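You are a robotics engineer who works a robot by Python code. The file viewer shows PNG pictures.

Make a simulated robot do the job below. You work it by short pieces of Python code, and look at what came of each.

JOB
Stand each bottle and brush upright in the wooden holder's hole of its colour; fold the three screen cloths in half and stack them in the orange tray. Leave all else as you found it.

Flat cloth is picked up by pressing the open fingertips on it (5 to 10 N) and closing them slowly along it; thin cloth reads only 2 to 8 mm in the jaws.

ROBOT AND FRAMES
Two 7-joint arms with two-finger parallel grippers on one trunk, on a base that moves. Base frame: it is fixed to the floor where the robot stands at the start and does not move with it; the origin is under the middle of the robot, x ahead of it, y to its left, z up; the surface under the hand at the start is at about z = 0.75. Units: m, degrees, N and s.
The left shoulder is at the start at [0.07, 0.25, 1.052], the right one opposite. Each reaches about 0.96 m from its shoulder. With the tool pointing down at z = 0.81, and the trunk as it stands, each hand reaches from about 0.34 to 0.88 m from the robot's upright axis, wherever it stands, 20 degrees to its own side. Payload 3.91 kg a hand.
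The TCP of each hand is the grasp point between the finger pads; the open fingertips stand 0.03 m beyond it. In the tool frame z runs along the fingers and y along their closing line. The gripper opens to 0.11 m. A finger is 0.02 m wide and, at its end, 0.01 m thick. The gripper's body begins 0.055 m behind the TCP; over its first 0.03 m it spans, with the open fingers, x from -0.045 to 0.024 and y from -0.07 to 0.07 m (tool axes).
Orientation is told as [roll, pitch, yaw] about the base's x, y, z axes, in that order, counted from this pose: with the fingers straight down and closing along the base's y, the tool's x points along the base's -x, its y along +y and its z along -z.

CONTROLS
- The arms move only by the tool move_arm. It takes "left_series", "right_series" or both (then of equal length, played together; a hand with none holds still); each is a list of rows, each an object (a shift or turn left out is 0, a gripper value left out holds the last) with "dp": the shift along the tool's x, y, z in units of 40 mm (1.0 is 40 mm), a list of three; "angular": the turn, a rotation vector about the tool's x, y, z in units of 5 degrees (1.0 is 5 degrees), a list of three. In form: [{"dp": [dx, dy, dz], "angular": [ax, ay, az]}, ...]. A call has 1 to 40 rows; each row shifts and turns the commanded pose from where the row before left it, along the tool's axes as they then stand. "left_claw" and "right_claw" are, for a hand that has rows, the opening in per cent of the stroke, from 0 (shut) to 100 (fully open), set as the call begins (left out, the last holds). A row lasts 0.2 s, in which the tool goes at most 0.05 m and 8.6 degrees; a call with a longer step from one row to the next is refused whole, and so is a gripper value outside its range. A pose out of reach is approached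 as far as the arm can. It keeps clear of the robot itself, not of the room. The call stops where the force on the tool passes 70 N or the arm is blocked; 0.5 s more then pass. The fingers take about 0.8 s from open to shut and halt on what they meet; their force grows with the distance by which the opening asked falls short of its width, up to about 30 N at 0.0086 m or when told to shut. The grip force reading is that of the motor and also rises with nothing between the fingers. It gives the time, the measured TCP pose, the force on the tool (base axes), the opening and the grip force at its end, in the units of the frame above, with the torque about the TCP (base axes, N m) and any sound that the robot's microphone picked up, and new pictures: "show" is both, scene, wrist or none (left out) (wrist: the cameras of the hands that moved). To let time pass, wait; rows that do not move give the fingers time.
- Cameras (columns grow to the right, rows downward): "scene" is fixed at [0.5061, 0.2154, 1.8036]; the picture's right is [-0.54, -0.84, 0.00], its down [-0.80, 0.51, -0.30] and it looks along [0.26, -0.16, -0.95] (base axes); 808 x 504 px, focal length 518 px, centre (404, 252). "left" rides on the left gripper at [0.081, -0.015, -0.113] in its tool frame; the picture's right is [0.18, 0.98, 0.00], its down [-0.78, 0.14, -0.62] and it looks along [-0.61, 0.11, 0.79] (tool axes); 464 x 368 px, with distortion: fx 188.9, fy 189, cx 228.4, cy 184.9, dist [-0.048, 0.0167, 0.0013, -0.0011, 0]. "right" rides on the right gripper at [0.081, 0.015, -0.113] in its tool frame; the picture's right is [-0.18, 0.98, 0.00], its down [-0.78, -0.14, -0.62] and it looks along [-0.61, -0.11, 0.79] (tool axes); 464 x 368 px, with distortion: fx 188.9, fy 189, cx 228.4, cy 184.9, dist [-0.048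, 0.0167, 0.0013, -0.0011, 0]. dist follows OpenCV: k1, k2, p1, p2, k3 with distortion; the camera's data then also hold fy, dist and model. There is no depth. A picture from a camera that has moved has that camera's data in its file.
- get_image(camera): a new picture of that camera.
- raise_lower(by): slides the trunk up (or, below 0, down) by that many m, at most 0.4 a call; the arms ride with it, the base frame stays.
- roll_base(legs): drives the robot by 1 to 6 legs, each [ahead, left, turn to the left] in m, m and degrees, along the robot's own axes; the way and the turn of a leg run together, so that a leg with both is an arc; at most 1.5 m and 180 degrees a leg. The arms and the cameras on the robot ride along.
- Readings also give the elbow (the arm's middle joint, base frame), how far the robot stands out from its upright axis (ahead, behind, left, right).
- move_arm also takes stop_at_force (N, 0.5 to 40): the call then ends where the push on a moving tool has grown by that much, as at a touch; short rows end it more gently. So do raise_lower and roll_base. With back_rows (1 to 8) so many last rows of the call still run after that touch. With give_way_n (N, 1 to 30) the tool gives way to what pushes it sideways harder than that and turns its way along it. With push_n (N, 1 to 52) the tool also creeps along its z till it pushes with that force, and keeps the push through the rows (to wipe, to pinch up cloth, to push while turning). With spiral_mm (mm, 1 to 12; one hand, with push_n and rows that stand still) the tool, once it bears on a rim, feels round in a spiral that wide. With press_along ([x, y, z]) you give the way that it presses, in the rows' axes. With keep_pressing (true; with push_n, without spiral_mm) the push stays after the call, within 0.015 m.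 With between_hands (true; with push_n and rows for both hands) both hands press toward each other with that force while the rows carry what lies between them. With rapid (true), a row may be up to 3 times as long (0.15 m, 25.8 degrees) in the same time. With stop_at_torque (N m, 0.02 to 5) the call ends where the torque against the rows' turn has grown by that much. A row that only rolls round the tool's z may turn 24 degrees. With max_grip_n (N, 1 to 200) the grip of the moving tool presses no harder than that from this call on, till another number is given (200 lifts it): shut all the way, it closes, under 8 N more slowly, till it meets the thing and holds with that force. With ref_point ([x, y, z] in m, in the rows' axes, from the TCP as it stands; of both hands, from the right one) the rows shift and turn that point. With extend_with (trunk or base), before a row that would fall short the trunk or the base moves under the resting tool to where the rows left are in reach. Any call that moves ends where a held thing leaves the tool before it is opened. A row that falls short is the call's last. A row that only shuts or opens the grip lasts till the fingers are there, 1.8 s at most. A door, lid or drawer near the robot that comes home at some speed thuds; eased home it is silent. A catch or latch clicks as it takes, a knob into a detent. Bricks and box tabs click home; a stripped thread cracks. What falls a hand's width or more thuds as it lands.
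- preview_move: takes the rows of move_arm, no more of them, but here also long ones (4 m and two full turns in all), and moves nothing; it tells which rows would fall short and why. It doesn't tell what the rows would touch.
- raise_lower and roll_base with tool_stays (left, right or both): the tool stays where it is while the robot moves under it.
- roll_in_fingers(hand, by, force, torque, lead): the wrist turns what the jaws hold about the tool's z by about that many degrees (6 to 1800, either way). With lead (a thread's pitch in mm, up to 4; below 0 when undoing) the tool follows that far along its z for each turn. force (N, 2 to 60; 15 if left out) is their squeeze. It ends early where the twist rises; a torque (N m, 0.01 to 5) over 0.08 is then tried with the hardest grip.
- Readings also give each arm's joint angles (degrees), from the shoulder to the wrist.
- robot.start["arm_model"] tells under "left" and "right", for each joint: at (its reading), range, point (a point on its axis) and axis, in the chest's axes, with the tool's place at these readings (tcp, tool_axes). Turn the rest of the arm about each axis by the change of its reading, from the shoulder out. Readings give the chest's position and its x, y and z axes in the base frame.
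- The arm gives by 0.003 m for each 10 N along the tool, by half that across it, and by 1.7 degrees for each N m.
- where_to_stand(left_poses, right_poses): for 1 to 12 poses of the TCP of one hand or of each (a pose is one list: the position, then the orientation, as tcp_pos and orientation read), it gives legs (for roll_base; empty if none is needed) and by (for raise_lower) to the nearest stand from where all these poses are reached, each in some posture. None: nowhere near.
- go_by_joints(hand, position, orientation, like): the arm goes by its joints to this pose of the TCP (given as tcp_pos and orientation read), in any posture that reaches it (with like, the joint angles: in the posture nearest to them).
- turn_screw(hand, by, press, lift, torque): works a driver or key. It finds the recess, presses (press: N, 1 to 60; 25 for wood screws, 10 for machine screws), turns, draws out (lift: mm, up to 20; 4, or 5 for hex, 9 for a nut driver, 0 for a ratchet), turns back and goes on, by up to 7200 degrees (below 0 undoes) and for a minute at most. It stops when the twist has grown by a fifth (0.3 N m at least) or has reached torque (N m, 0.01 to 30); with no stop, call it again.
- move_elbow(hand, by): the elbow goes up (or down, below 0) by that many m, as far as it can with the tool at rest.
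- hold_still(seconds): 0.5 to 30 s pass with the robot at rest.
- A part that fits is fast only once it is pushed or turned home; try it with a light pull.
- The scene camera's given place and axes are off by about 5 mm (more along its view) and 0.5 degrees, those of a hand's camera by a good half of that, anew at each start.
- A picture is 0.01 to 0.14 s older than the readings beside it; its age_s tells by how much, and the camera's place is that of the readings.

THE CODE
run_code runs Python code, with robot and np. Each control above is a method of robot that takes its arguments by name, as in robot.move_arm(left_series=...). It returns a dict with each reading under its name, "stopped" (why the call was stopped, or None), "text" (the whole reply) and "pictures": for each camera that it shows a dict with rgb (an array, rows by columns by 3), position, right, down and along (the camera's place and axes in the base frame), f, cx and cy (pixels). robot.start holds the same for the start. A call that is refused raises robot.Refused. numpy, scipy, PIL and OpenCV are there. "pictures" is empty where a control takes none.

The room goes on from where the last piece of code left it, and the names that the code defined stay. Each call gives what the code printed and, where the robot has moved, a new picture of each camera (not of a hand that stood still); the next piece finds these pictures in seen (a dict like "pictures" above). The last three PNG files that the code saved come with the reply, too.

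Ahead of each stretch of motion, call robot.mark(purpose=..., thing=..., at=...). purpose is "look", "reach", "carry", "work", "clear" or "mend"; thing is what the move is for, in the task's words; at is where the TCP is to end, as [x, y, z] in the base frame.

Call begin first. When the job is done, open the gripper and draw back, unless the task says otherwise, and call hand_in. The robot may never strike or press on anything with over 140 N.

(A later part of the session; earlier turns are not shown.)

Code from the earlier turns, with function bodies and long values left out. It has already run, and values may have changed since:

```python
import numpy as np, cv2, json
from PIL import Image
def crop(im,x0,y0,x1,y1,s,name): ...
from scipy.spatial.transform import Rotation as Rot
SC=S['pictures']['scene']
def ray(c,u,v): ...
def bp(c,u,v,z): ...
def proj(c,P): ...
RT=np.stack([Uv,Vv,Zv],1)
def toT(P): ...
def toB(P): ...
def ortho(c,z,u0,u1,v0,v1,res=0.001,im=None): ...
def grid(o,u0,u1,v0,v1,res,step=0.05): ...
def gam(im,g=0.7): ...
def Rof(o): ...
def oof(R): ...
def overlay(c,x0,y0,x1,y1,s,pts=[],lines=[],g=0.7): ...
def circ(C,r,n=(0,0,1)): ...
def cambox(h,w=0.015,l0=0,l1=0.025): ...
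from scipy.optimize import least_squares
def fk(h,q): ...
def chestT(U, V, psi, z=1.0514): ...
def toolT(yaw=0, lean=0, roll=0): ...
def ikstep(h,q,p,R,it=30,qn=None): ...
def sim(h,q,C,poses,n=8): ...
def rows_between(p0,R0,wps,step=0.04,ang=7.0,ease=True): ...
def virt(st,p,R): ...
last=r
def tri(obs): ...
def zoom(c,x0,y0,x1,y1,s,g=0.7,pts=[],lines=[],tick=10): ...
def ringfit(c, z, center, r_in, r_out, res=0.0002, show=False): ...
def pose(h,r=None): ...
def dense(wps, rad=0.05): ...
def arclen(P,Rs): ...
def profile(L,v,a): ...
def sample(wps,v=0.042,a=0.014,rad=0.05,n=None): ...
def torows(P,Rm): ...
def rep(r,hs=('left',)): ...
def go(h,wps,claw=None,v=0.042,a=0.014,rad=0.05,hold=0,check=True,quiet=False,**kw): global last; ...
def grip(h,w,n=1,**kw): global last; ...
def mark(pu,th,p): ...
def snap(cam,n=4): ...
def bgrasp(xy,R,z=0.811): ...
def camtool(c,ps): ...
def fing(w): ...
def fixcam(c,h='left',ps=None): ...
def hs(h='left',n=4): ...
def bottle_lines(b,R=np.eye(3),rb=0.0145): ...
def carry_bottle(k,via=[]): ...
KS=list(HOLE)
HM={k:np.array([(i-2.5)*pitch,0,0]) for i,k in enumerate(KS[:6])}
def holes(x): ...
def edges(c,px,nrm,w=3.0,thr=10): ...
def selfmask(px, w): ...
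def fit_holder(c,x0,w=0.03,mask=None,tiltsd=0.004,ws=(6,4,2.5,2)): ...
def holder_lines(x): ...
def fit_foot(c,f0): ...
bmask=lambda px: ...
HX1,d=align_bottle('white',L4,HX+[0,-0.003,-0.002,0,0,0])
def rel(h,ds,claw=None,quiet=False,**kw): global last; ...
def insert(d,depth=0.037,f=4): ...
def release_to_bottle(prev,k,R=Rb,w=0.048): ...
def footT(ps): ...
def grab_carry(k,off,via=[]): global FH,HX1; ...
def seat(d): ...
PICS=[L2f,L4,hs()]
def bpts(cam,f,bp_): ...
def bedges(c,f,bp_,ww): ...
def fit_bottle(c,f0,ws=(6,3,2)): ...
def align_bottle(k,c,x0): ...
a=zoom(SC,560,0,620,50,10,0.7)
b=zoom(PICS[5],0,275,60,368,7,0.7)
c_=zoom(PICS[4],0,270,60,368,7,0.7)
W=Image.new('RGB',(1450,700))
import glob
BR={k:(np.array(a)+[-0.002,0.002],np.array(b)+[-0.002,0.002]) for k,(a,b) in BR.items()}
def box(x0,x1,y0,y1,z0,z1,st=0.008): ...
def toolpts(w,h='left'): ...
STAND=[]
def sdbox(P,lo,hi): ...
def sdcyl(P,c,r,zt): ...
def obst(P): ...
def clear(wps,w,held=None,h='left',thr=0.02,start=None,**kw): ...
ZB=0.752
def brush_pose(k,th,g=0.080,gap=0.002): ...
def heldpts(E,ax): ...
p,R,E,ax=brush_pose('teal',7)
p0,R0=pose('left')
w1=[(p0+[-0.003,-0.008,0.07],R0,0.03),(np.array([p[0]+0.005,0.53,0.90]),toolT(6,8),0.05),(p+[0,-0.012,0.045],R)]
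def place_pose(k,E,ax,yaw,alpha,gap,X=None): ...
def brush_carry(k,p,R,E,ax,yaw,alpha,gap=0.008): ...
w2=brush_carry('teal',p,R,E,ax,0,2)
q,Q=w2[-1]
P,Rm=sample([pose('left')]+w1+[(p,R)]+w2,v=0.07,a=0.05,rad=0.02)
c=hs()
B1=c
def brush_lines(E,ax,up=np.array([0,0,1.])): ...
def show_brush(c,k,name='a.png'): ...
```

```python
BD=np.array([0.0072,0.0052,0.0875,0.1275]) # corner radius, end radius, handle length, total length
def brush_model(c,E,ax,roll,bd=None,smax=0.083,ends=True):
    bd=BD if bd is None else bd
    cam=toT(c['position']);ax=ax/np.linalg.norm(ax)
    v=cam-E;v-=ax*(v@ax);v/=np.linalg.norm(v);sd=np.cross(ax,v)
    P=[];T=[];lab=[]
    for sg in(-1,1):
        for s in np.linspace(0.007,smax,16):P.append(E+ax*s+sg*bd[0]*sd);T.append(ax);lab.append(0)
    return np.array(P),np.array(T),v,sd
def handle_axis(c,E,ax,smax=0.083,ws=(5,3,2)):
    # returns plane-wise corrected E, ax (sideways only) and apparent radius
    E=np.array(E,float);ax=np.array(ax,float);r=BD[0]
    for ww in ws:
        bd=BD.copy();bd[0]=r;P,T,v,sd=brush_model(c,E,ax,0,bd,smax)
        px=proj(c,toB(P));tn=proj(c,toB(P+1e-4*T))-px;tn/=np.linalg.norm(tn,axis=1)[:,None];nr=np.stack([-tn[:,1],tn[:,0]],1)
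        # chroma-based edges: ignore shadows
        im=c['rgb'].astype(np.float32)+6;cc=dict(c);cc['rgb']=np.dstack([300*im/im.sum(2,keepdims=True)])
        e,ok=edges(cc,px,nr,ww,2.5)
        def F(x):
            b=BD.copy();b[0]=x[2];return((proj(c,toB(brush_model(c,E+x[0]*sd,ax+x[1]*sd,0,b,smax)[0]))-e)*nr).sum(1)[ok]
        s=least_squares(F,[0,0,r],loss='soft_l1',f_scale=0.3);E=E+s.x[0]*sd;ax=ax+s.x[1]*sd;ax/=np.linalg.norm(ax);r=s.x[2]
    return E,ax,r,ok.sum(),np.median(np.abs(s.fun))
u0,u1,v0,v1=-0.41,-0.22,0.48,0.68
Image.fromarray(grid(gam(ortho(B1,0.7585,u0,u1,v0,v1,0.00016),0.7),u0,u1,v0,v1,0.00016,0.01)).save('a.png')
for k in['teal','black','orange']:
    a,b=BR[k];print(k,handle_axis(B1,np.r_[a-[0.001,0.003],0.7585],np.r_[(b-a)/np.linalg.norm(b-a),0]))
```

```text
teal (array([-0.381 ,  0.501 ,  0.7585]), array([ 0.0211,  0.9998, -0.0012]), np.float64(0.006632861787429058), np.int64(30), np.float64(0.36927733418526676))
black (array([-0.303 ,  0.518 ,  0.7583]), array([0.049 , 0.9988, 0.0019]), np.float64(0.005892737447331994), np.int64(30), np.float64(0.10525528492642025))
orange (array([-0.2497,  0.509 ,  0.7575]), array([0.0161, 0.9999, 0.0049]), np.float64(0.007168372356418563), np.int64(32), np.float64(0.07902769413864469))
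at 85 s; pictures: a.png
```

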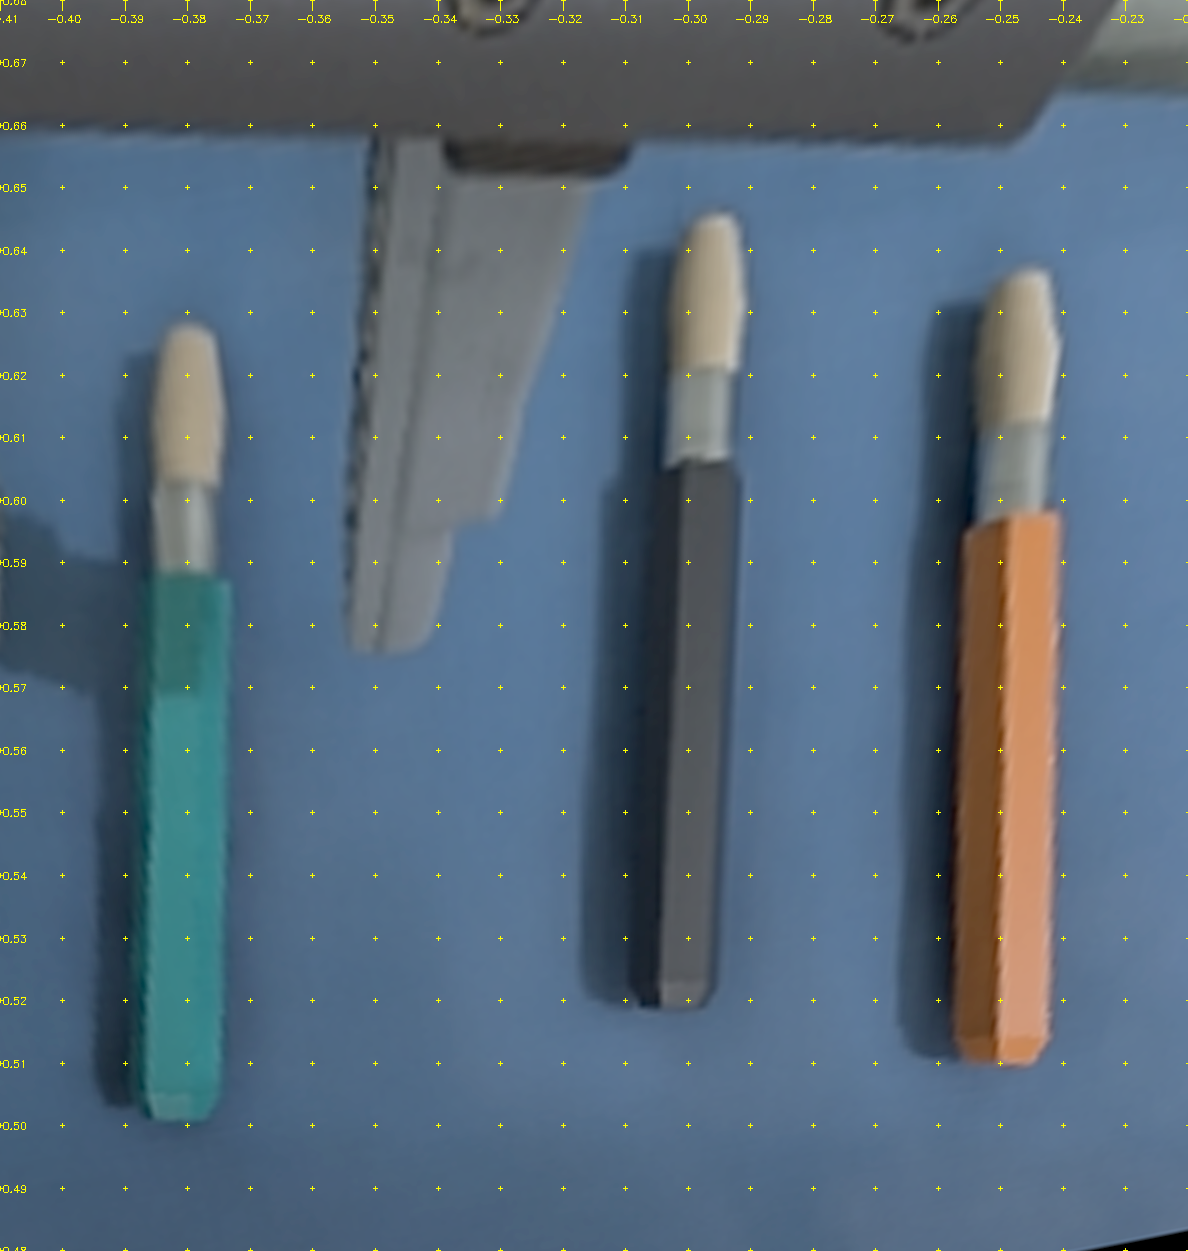

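```python
BR['teal']=(np.array([-0.3815,0.501]),np.array([-0.3794,0.627]));BR['black']=(np.array([-0.3022,0.519]),np.array([-0.296,0.645]));BR['orange']=(np.array([-0.2497,0.510]),np.array([-0.247,0.636]))
p,R,E,ax=brush_pose('teal',9,g=0.077)
clear([(p,R)],0.03)
go('left',[(p,R)],claw=0.032,v=0.02,a=0.008)
B2=hs()
grip('left',0,max_grip_n=18)
B3=hs()
a,b=BR['teal'];dv=np.r_[(b-a)/np.linalg.norm(b-a),0]
def brush_lines(E,ax,up=np.array([0,0,1.])):
    a=np.cross(ax,up);a/=np.linalg.norm(a);b=np.cross(a,ax);t=np.radians(np.arange(0,361,60))[:,None]
    hx=np.cos(t)*a+np.sin(t)*b
    return [toB(E+ax*s+r*hx) for s,r in[(0,0.0052),(0.004,0.0072),(0.0855,0.0072),(0.1005,0.005),(0.1255,0.003)]]
Image.fromarray(np.hstack([zoom(c,190,20,290,215,6,0.7,[],brush_lines(np.r_[a,0.7583],dv)) for c in(B2,B3)])).save('a.png')
```

```text
clearance {('fing', 'table'): (0.001, 0.92), ('wrist', 'wall'): (0.006, 0.92)}
left t 86.0 p [-0.3799  0.5825  0.7854] z [-0.0053 -0.1547 -0.988 ] F [-0.3833  0.2305  0.8   ] M [ 0.0728 -0.0959  0.02  ] w 0.0315 g 0.3 q [70.2, 62.7, -64.8, 41.1, 79.3, -96.8, 6.1] elb [-0.4034  0.2388  0.9919]
  >> left joints allow a turn about the tool's z of: [170.0, -160.0]
left t 87.2 p [-0.381   0.5826  0.7855] z [-0.0002 -0.1599 -0.9871] F [-1.0666 -0.5589  1.4   ] M [ 0.0291 -0.0645  0.    ] w 0.0133 g 18.3 q [70.4, 62.4, -64.7, 40.1, 79.3, -97.0, 5.5] elb [-0.4018  0.2398  0.992 ]
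  >> left_mean force: [-0.47, 0.16, 1.43]
  >> right_mean force: [-0.09, 0.23, 0.41]
  >> left joints allow a turn about the tool's z of: [170.0, -160.0]
at 87 s; pictures: scene, left, a.png
```

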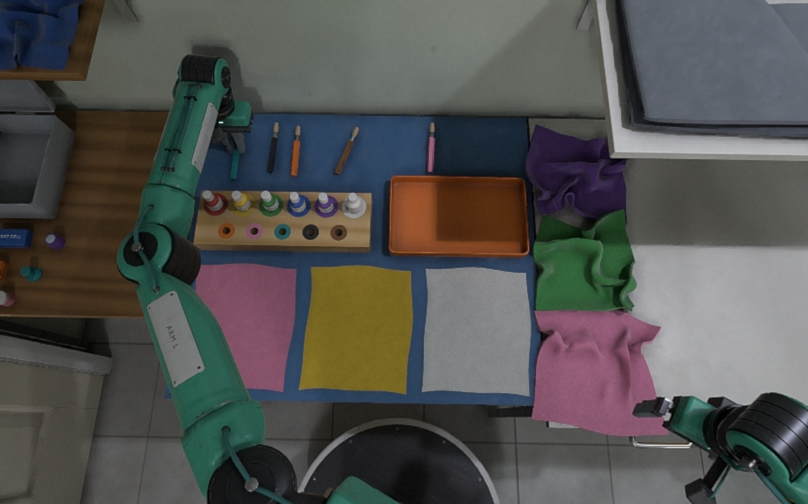

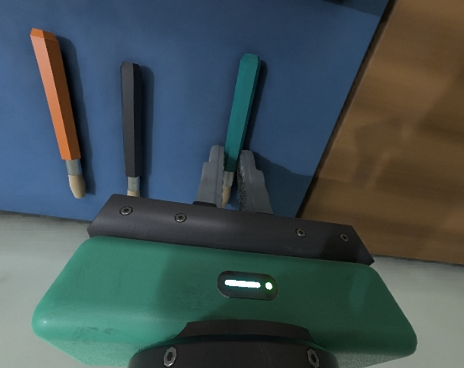

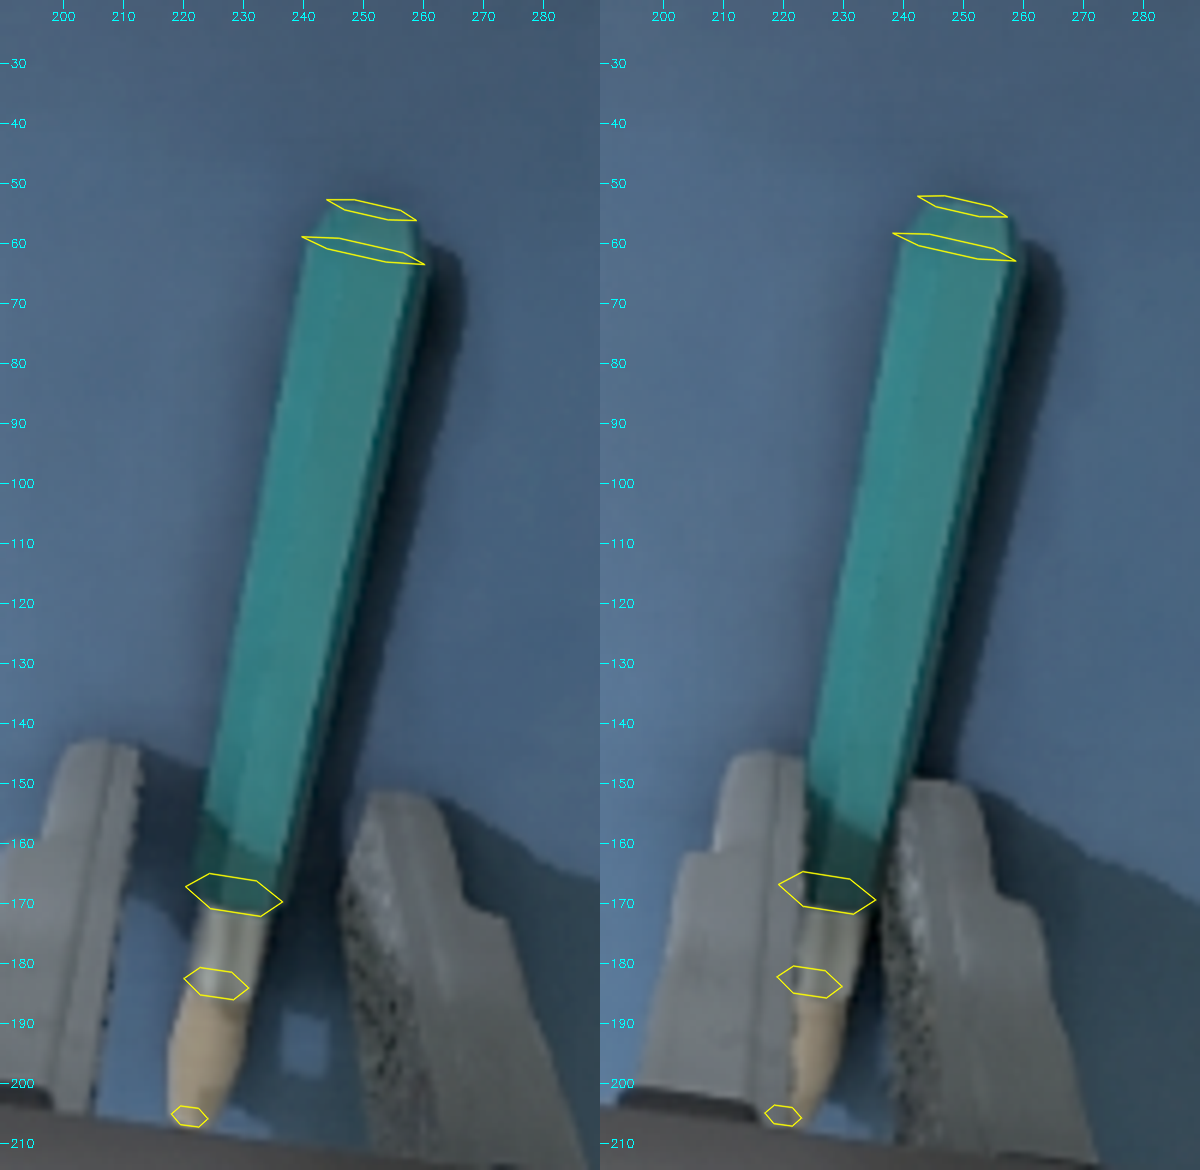

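```python
def camR(c): return RT.T@np.stack([c['right'],c['down'],c['along']],1)
def tocam(c,P,v): return camR(c).T@(P-toT(c['position'])),camR(c).T@v
def fromcam(c,P,v): return camR(c)@P+toT(c['position']),camR(c)@v
Ec,axc=tocam(B2,np.r_[a,0.7583],dv)
def held_in_tool(c):
    Ew,aw=fromcam(c,Ec,axc);p,R=c['ps'];return R.T@(Ew-p),R.T@aw
E,ax=held_in_tool(B3);print(E,ax)
p,R=pose('left')
w2=brush_carry('teal',p,R,E,ax,0,0.5,0.009)
clear(w2,0.014,heldpts(E,ax))
mark('carry','teal brush',w2[-1][0]-[0,0,0.028])
go('left',w2,v=0.04)
B4=hs()
Ew,aw=fromcam(B4,Ec,axc);print(Ew,aw,holes(HX1)[0]['b_teal'])
zoom(B4,100,0,400,215,5,0.7,[],brush_lines(Ew,aw,np.array([0,-1.,0]))+holder_lines(HX1)).save('a.png')
```

```text
[0.0761 0.0006 0.0396] [-0.988  -0.0048 -0.1554]
clearance {('fing', 'table'): (0.0013, 0.0), ('wrist', 'wall'): (0.0048, 0.0), ('held', 'table'): (-0.0014, 0.0), ('held', 'holder'): (0.0085, 0.99)}
Traceback (most recent call last):
  File "code33", line 13, in <module>
    go('left',w2,v=0.04)
    ~~^^^^^^^^^^^^^^^^^^
  File "code9", line 47, in go
    if 'every row is in reach' not in t: raise RuntimeError(t)
                                         ^^^^^^^^^^^^^^^^^^^^^
RuntimeError: left hand would fall short: row 15 (row 15: joint 4 at its end (1 is at the shoulder); short by 0.019 m and 4.0 degrees; another posture of the arm reaches the last pose; with extend_with the robot looks for a place from which the rows are in reach)
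at 87 s; pictures: scene
```

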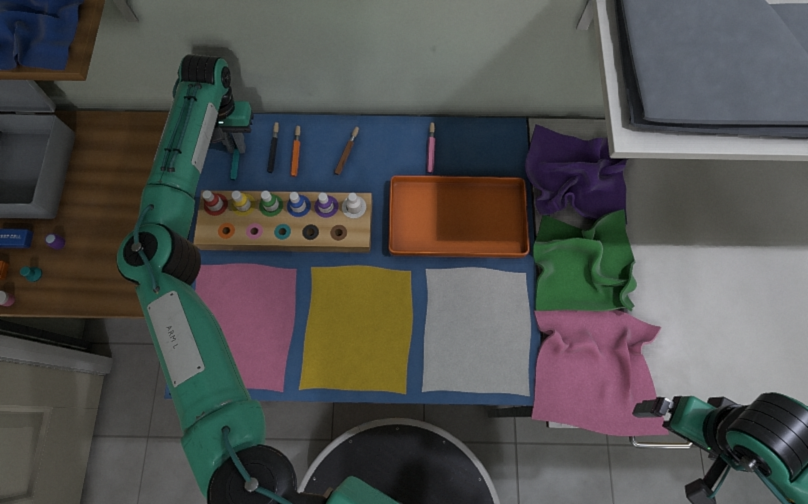

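```python
def brush_carry(k,p,R,E,ax,yaw,alpha,gap=0.008):
    q,Q=place_pose(k,E,ax,yaw,alpha,gap)
    y0=np.degrees(np.arctan2(R[1,1],-R[0,1]));lam=np.degrees(np.arccos(-Q[2,2]))
    h=holes(HX1)[0]['b_'+k]
    R2=toolT(0.5*(y0+yaw),22);R3=toolT(yaw,lam-20)
    p2=np.array([0.55*p[0]+0.45*q[0],0.525,0.935])
    p3=h+[0,0.012,0.082]-R3@E
    return [(p+[0,-0.008,0.065],R,0.03),(p2,R2,0.07),(p3,R3,0.03),(q,Q)]
for yaw in(0,10,18,25):
    w2=brush_carry('teal',p,R,E,ax,yaw,0.5,0.009)
    P,Rm=sample([pose('left')]+w2+[(w2[-1][0]-[0,0,0.03],w2[-1][1],)],v=0.04);print(yaw,len(P),robot.preview_move(left_series=torows(P,Rm))['text'])
    clear(w2,0.014,heldpts(E,ax))
    C=(toT(last['chest position']),RT.T@np.array(last['chest axes']).T)
    for o in sim('left',last['left_joint angles'],C,[w[:2] for w in w2]): print('    ',np.round(o[0]),round(o[1],4),o[2],round(o[3]))
```

```text
0 18 every row is in reach
clearance {('fing', 'table'): (0.0013, 0.0), ('wrist', 'wall'): (0.0048, 0.0), ('held', 'table'): (-0.0014, 0.0), ('held', 'holder'): (0.0085, 0.99), ('held', 'bottles'): (0.0173, 0.51)}
     [  76.   65.  -64.   45.   78. -104.    8.] 0.0001 [-0.4146  0.2368  1.0134] 5
     [ 70.  85. -60.  91.  76. -83.  35.] 0.0 [-0.5178  0.1452  1.0428] 32
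     [ 66. 104. -69. 137.  32. -64.  82.] 0.0 [-0.5757  0.037   1.0899] 61
     [ 58. 101. -93. 141. -22. -73. 114.] 0.0 [-0.569   0.0558  1.0813] 73
10 19 every row is in reach
clearance {('fing', 'table'): (0.0013, 0.0), ('wrist', 'wall'): (0.0048, 0.0), ('held', 'table'): (-0.0014, 0.0), ('held', 'holder'): (0.0085, 0.99), ('held', 'bottles'): (0.0174, 0.52)}
     [  76.   65.  -64.   45.   78. -104.    8.] 0.0001 [-0.4146  0.2368  1.0134] 5
     [ 70.  86. -60.  90.  78. -81.  29.] 0.0 [-0.5205  0.1418  1.0441] 31
     [ 68. 108. -72. 135.  35. -50.  74.] 0.0 [-0.5839  0.0091  1.0971] 55
     [  73.  108. -107.  139.  -29.  -55.  114.] 0.0 [-0.5868  0.0056  1.0769] 63
18 19 every row is in reach
clearance {('fing', 'table'): (0.0013, 0.0), ('wrist', 'wall'): (0.0048, 0.0), ('held', 'table'): (-0.0014, 0.0), ('held', 'holder'): (0.0085, 0.99), ('held', 'bottles'): (0.0176, 0.54)}
     [  76.   65.  -64.   45.   78. -104.    8.] 0.0001 [-0.4146  0.2368  1.0134] 5
     [ 70.  86. -59.  90.  80. -80.  24.] 0.0 [-0.5223  0.1394  1.045 ] 30
     [ 70. 111. -75. 134.  41. -40.  64.] 0.0 [-0.5883 -0.0084  1.099 ] 50
     [  94.  116. -122.  137.  -30.  -37.  106.] 0.0 [-0.5982 -0.0514  1.0288] 52
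25 19 every row is in reach
clearance {('fing', 'table'): (0.0013, 0.0), ('wrist', 'wall'): (0.0048, 0.0), ('held', 'table'): (-0.0014, 0.0), ('held', 'holder'): (0.0085, 0.99), ('held', 'bottles'): (0.0177, 0.56)}
     [  76.   65.  -64.   45.   78. -104.    8.] 0.0001 [-0.4146  0.2368  1.0134] 5
     [ 70.  86. -59.  89.  81. -80.  20.] 0.0 [-0.5236  0.1376  1.0456] 29
     [ 71. 113. -76. 131.  49. -32.  52.] 0.0 [-0.5905 -0.0194  1.1005] 47
     [ 111.  124. -129.  134.  -14.  -20.   83.] 0.0 [-0.5918 -0.0977  0.9623] 42
at 87 s; pictures: scene
```

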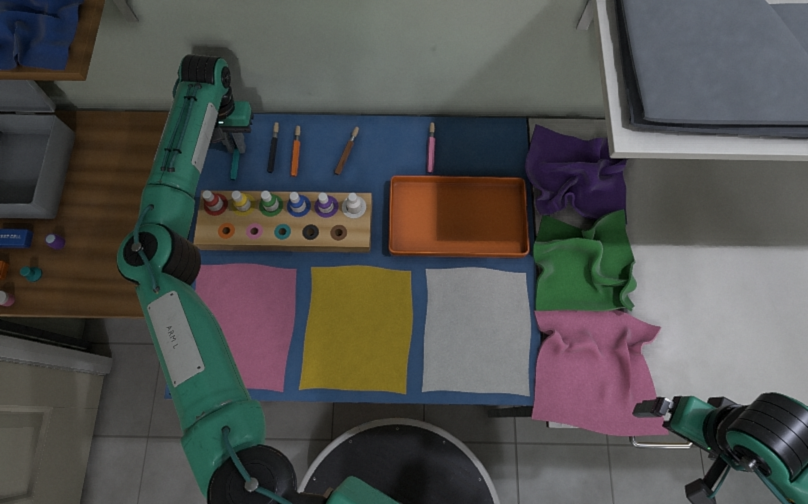

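```python
w2=brush_carry('teal',p,R,E,ax,10,0.5,0.009)
mark('carry','teal brush',w2[-1][0]-[0,0,0.028])
go('left',w2,v=0.036)
B4=hs()
Ew,aw=fromcam(B4,Ec,axc);print(Ew,aw,holes(HX1)[0]['b_teal'])
zoom(B4,100,0,400,215,5,0.7,[],brush_lines(Ew,aw,np.array([0,-1.,0]))+holder_lines(HX1)).save('a.png')
```

```text
left t 91.2 p [-0.259   0.3404  0.8789] z [ 0.1775  0.9705 -0.1633] F [-0.9797  2.1024 -0.3   ] M [-0.0667 -0.0068 -0.21  ] w 0.0133 g 17.6 q [75.0, 108.7, -109.7, 139.4, -30.6, -54.6, 114.1] elb [-0.5872  0.0003  1.0751]
  >> left joints allow a turn about the tool's z of: [350.0, -130.0]
[-0.2551  0.367   0.7969] [0.0096 0.0057 1.    ] [-0.2551  0.3681  0.7906]
at 91 s; pictures: scene, left, a.png
```

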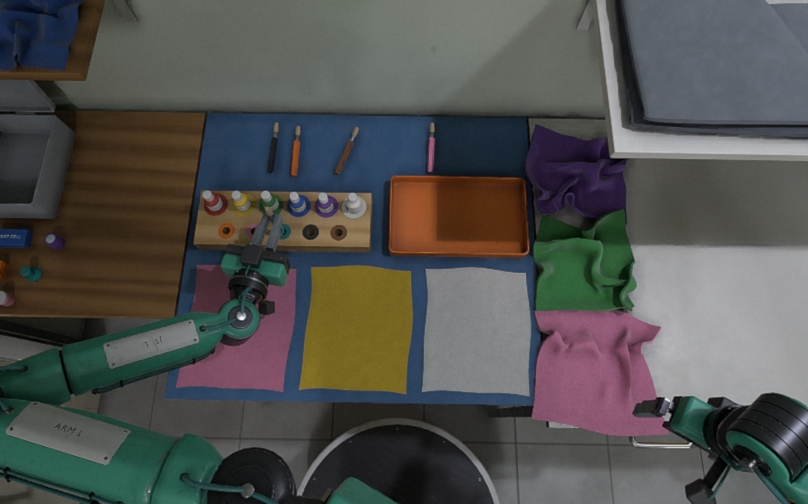

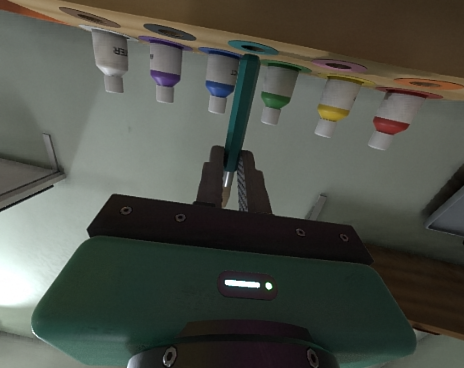

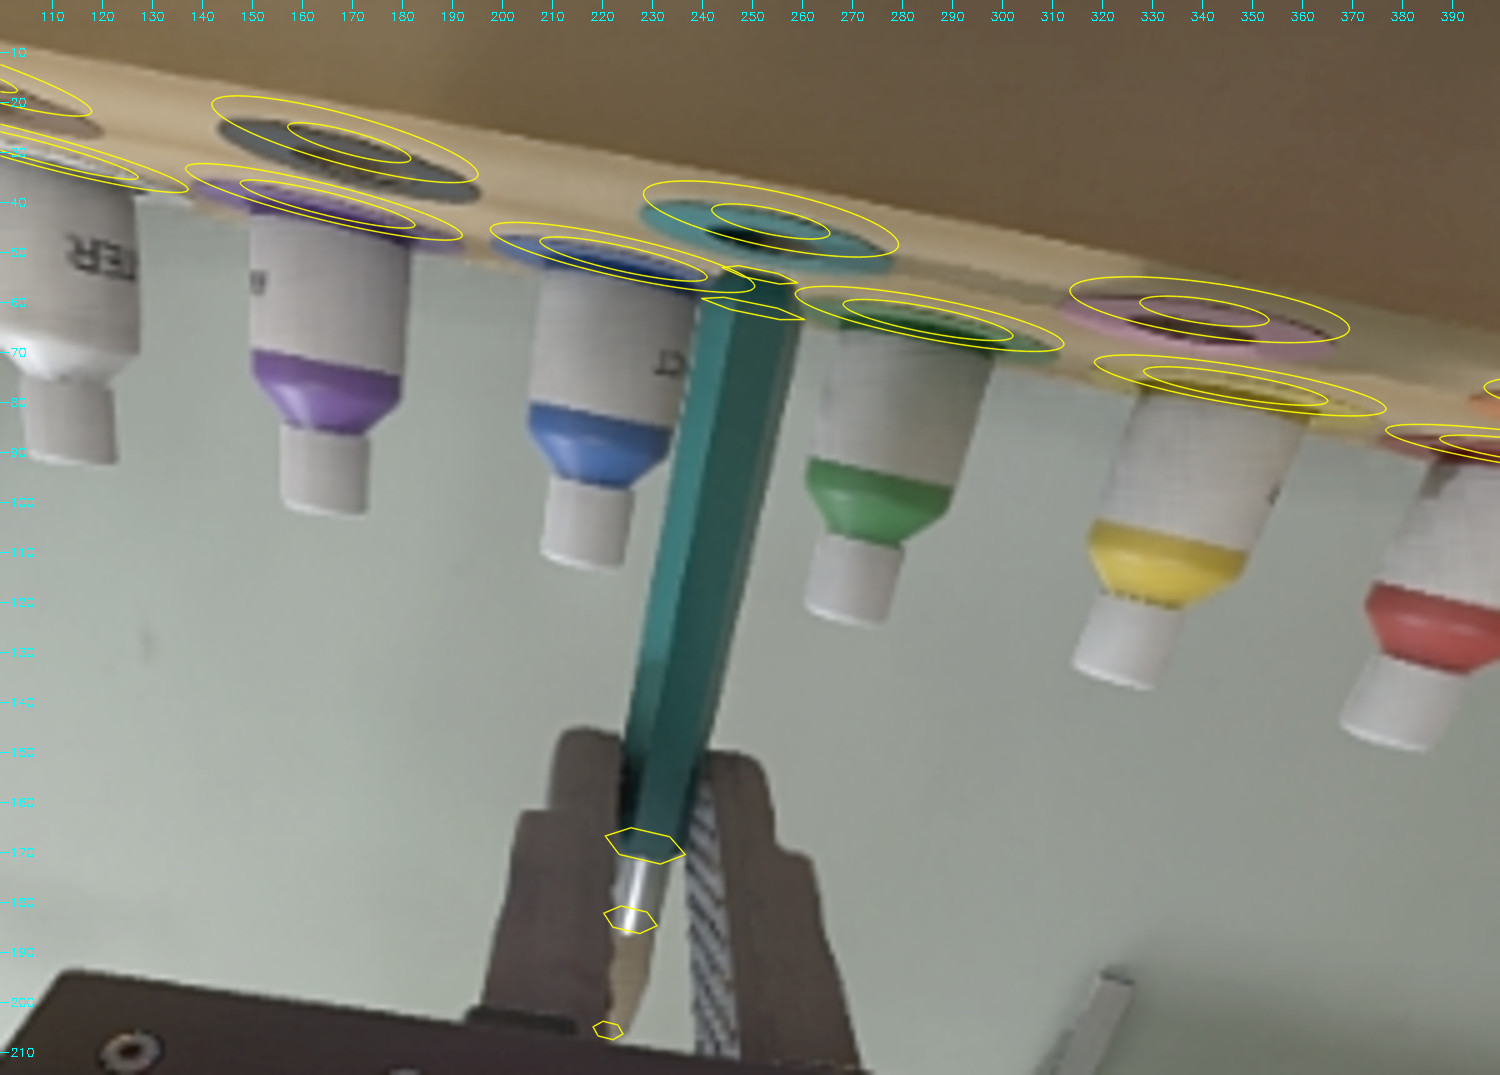

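```python
def fit_front(c,x0,mask=None,ws=(4,3,2,1.5,1.5),skip=()):
    th=np.linspace(0,2*np.pi,90,endpoint=False);x=np.array(x0,float);M=[];Tn=[];Rr=[]
    for k,v in HM.items():
        if not k.startswith('b_') or k in skip: continue
        for t in th: M.append(v+0.0173*np.array([np.cos(t),np.sin(t),0]));Tn.append([-np.sin(t),np.cos(t),0])
    M=np.array(M);Tn=np.array(Tn)
    W=lambda x,M:toB(x[:3]+M@Rot.from_rotvec(x[3:]).as_matrix().T)
    im=c['rgb'].astype(np.float32)+6;cc=dict(c);cc['rgb']=np.dstack([300*im/im.sum(2,keepdims=True),0.3*im.mean(2)])
    x00=x.copy()
    for ww in ws:
        Pw=W(x,M);px=proj(c,Pw);tn=proj(c,W(x,M+1e-4*Tn))-px;tn/=np.linalg.norm(tn,axis=1)[:,None];nr=np.stack([-tn[:,1],tn[:,0]],1)
        e,ok=edges(cc,px,nr,ww,4);d=Pw-c['position'];ok&=(d@c['along'])>0.5*np.linalg.norm(d,axis=1)
        if mask is not None: ok&=~mask(px)
        f=lambda x:np.r_[((proj(c,W(x,M[ok]))-e[ok])*nr[ok]).sum(1),(x[3:]-x00[3:])/0.006]
        s=least_squares(f,x,loss='soft_l1',f_scale=0.3,x_scale=[1,1,1,5,5,5]);x=s.x
    cov=np.linalg.inv(s.jac.T@s.jac)*0.3**2
    return x,ok.sum(),np.median(np.abs(s.fun)),np.sqrt(np.diag(cov))
def front_lines(x):
    H,R=holes(x);return [toB(circ(h,r,R[:,2])) for k,h in H.items() if k.startswith('b_') for r in(0.0082,0.0173)]
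brm=lambda px:(px[:,0]>237)&(px[:,0]<263)&(px[:,1]>51)
X4,n,e,sd=fit_front(B4,HX1+[0.0005,0.002,0.0025,0,0,0],brm);print(X4,n,e,sd)
Eh,ah,r_,n2,e2=handle_axis(B4,Ew,aw,0.06);print(Eh,ah,r_,n2,e2)
print('d',holes(X4)[0]['b_teal']-Eh)
zoom(B4,40,0,464,110,4,0.7,[],brush_lines(Eh,ah,np.array([0,-1.,0]))+front_lines(X4)).save('a.png')
zoom(B4,140,15,370,80,7,0.7,[],brush_lines(Eh,ah,np.array([0,-1.,0]))[:1]+front_lines(X4)).save('b.png')
sc=snap('scene',6);zoom(sc,240,195,330,265,12,0.7).save('c.png')
```

```text
[-0.2541  0.4282  0.7933  0.0121  0.0045 -0.0125] 407 0.16553514260009916 [0.     0.0001 0.0001 0.0009 0.0002 0.001 ]
[-0.2541  0.3669  0.7968] [0.0093 0.0058 0.9999] 0.005804206979616146 32 0.09743329323764192
d [-0.0007  0.003  -0.0043]
at 91 s; pictures: a.png, b.png, c.png
```

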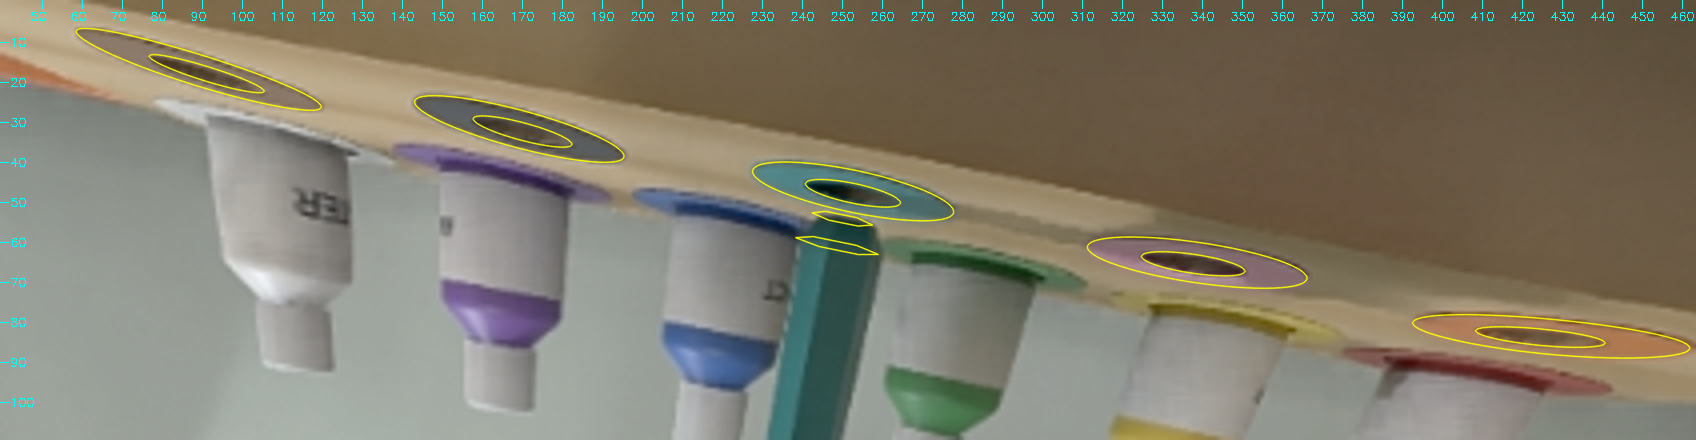

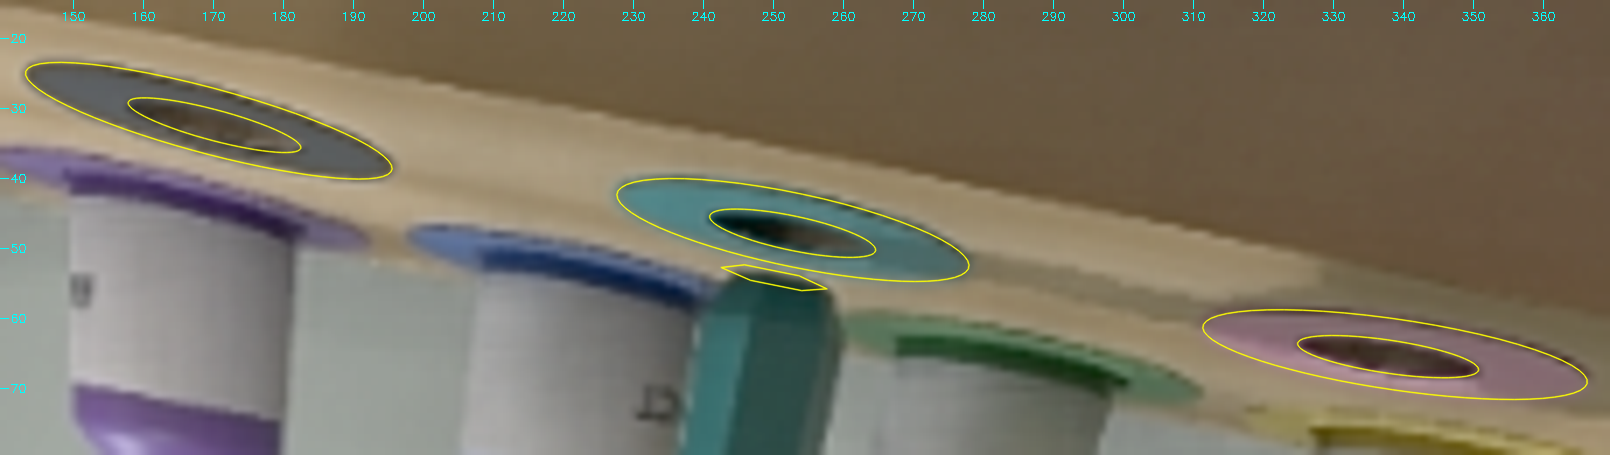

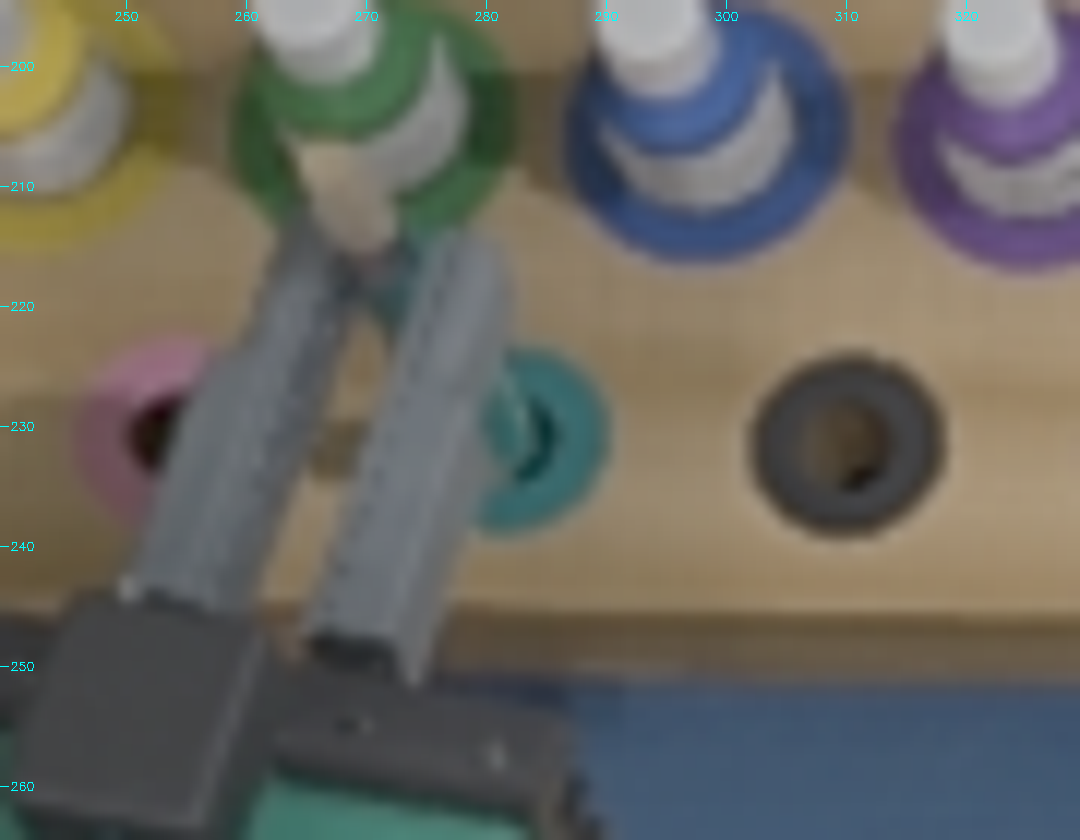

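```python
def insert_brush(d,depth,up=np.array([0,0,1.]),f=3):
    h=-d[2];a=max(h-0.002,0.0);lat=np.array([d[0],d[1],0])+up*d[2]*0
    ds=[lat*0.75-[0,0,a*0.3],lat*0.25-[0,0,a*0.7]]+[-up*0.002]*3
    rem=depth+h-a-0.006;n=max(1,int(np.ceil(rem/0.0045)));ds+=[-up*rem/n]*n
    p0=pose('left')[0];rel('left',ds,stop_at_force=f);dep=p0[2]-pose('left')[0][2]-h;print('depth',dep);return dep
dep=insert_brush(np.array([-0.0004,0.0025,-0.0043]),0.024)
B5=hs();zoom(B5,140,20,370,215,6,0.7).save('a.png')
```

```text
left t 93.7 p [-0.259   0.3436  0.851 ] z [ 0.1757  0.9708 -0.1632] F [-0.7573  2.1252 -0.6   ] M [-0.0222 -0.0023 -0.17  ] w 0.0133 g 17.1 q [73.9, 105.6, -113.5, 136.7, -35.6, -57.1, 118.4] elb [-0.5815  0.0192  1.0711]
  >> left joints allow a turn about the tool's z of: [300.0, -90.0]
depth 0.023600000000000038
at 94 s; pictures: scene, left, a.png
```

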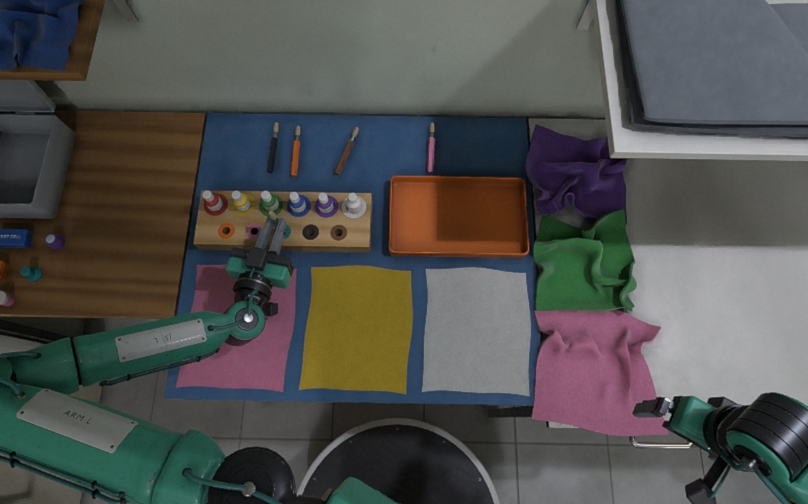

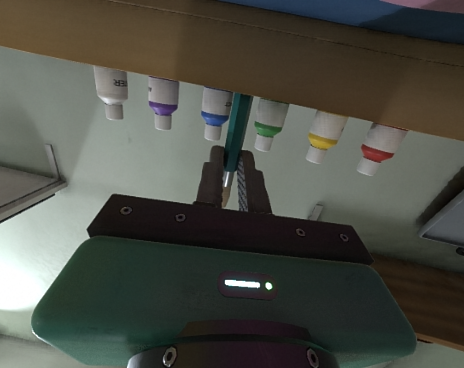

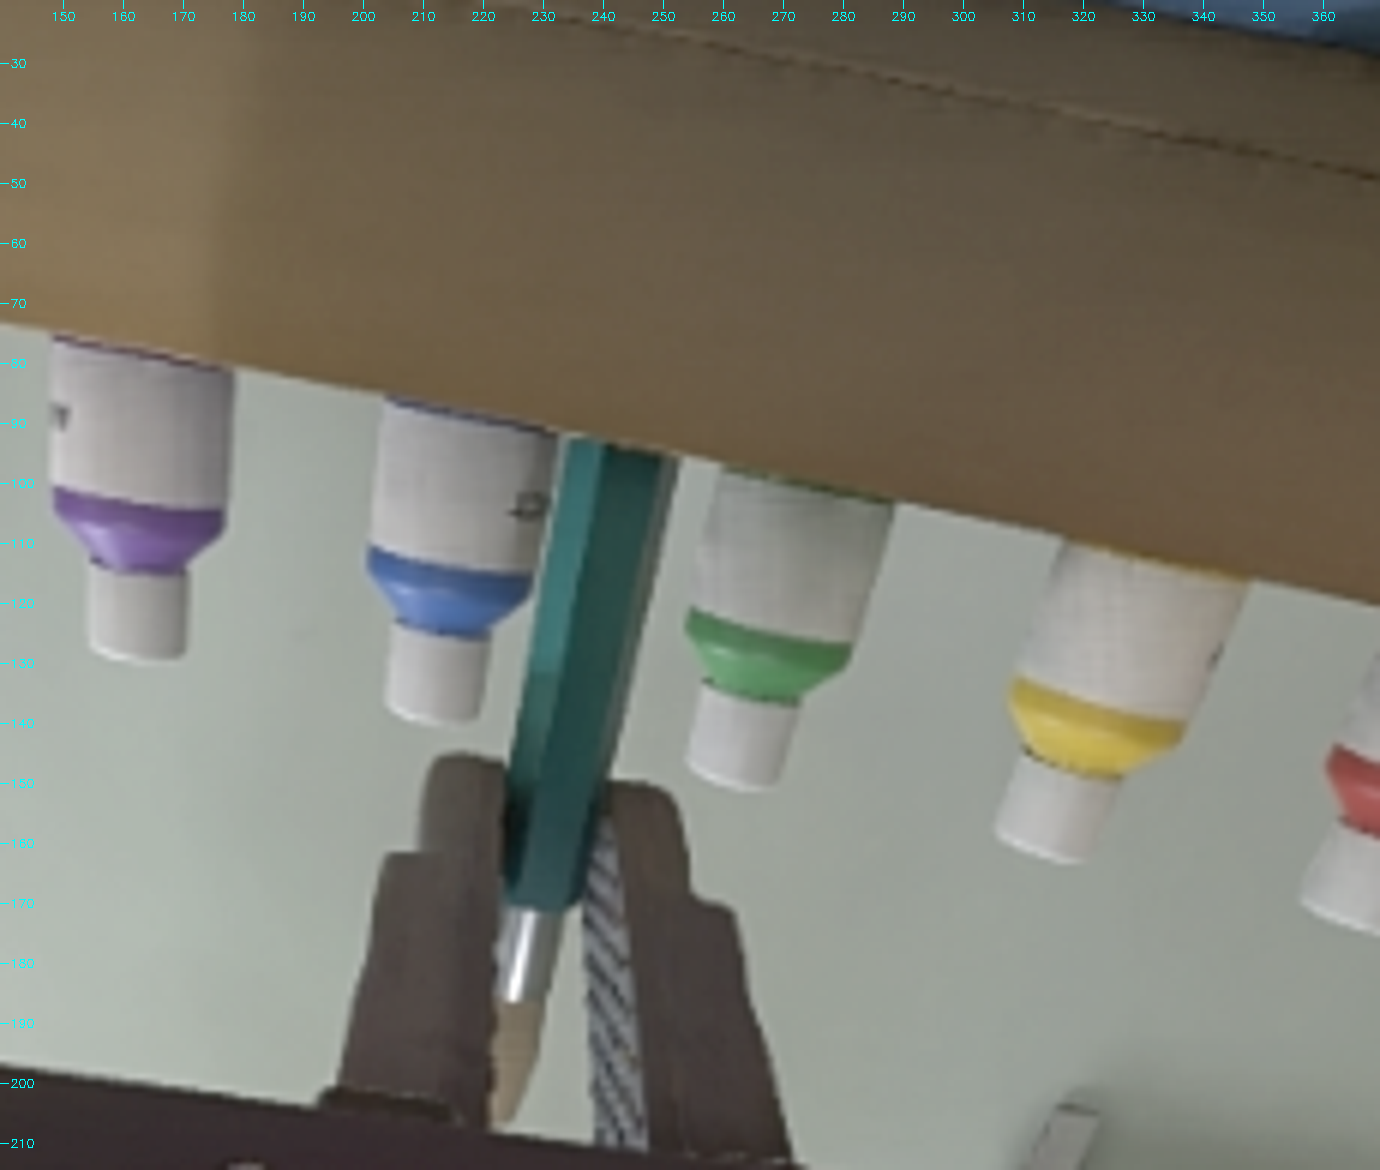

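```python
_ob=obst
def obst(P):
    o=_ob(P);o['wall']=o['wall']+0.009;return o
ZB=0.753
def release_to_brush(prev,k,th,gap=0.002,dry=False):
    q,Q=pose('left');p,R,E,ax=brush_pose(k,th,g=0.077,gap=gap)
    y0=np.degrees(np.arctan2(Q[1,1],-Q[0,1]));y1=np.degrees(np.arctan2(R[1,1],-R[0,1]))
    w=[(q+[0,-0.001,0.035],toolT(y0,np.degrees(np.arccos(-Q[2,2]))-6),0.02),(q+[0,0.015,0.10],toolT(y0,55),0.04),(np.array([0.6*p[0]+0.4*q[0],0.53,0.93]),toolT(0.5*(y0+y1),15),0.07),(p+[0,-0.006,0.03],R)]
    if prev not in STAND: STAND.append(prev)
    clear(w+[(p,R)],0.032)
    P,Rm=sample([pose('left')]+w+[(p,R)]);t=robot.preview_move(left_series=torows(P,Rm))['text'];print(t)
    if dry or 'every row' not in t: return
    mark('clear',prev+' brush',w[1][0]);grip('left',0.032)
    mark('reach',k+' brush',p);go('left',w,v=0.04)
    c=hs();a,b=BR[k];dv=np.r_[(b-a)/np.linalg.norm(b-a),0];m=(a+b)/2
    u0,u1,v0,v1=m[0]-0.045,m[0]+0.045,m[1]-0.08,m[1]+0.08
    o=grid(gam(ortho(c,0.7585,u0,u1,v0,v1,0.00016),0.65),u0,u1,v0,v1,0.00016,0.01)
    for s,r in[(0,0.0052),(0.004,0.0072),(0.0865,0.0072),(0.126,0.003)]:
        A_=[a+dv[:2]*s+sg*r*np.array([dv[1],-dv[0]]) for sg in(-1,1)];cv2.line(o,*[(int((x-u0)/0.00016),int((v1-y)/0.00016)) for x,y in A_],(255,0,0),1)
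    Image.fromarray(o).save('a.png');return c
B1=release_to_brush('teal','black',6)
```

```text
clearance {('fing', 'table'): (0.002, 0.99), ('fing', 'brushes'): (0.0044, 0.07), ('cam', 'table'): (0.0103, 0.0), ('wrist', 'wall'): (0.008, 0.99)}
every row is in reach
left t 94.3 p [-0.2593  0.3435  0.8506] z [ 0.1758  0.9719 -0.1563] F [-0.6729  2.1788 -0.3   ] M [-0.036   0.0008 -0.17  ] w 0.0323 g 0.0 q [73.9, 105.4, -113.8, 136.6, -36.4, -57.5, 118.8] elb [-0.5811  0.0206  1.07  ]
  >> left_mean force: [2.28, -0.54, -0.4]
  >> right_mean force: [0.01, 0.34, 0.29]
  >> left joints allow a turn about the tool's z of: [300.0, -90.0]
left t 97.9 p [-0.2992  0.592   0.8151] z [-0.0032 -0.1097 -0.994 ] F [ 0.0764 -0.3069  0.2   ] M [ 0.0498 -0.0039  0.    ] w 0.0323 g 0.1 q [69.8, 59.3, -57.9, 48.7, 74.4, -99.8, 13.9] elb [-0.3839  0.2489  0.9881]
  >> left joints allow a turn about the tool's z of: [180.0, -160.0]
at 98 s; pictures: scene, left, a.png
```

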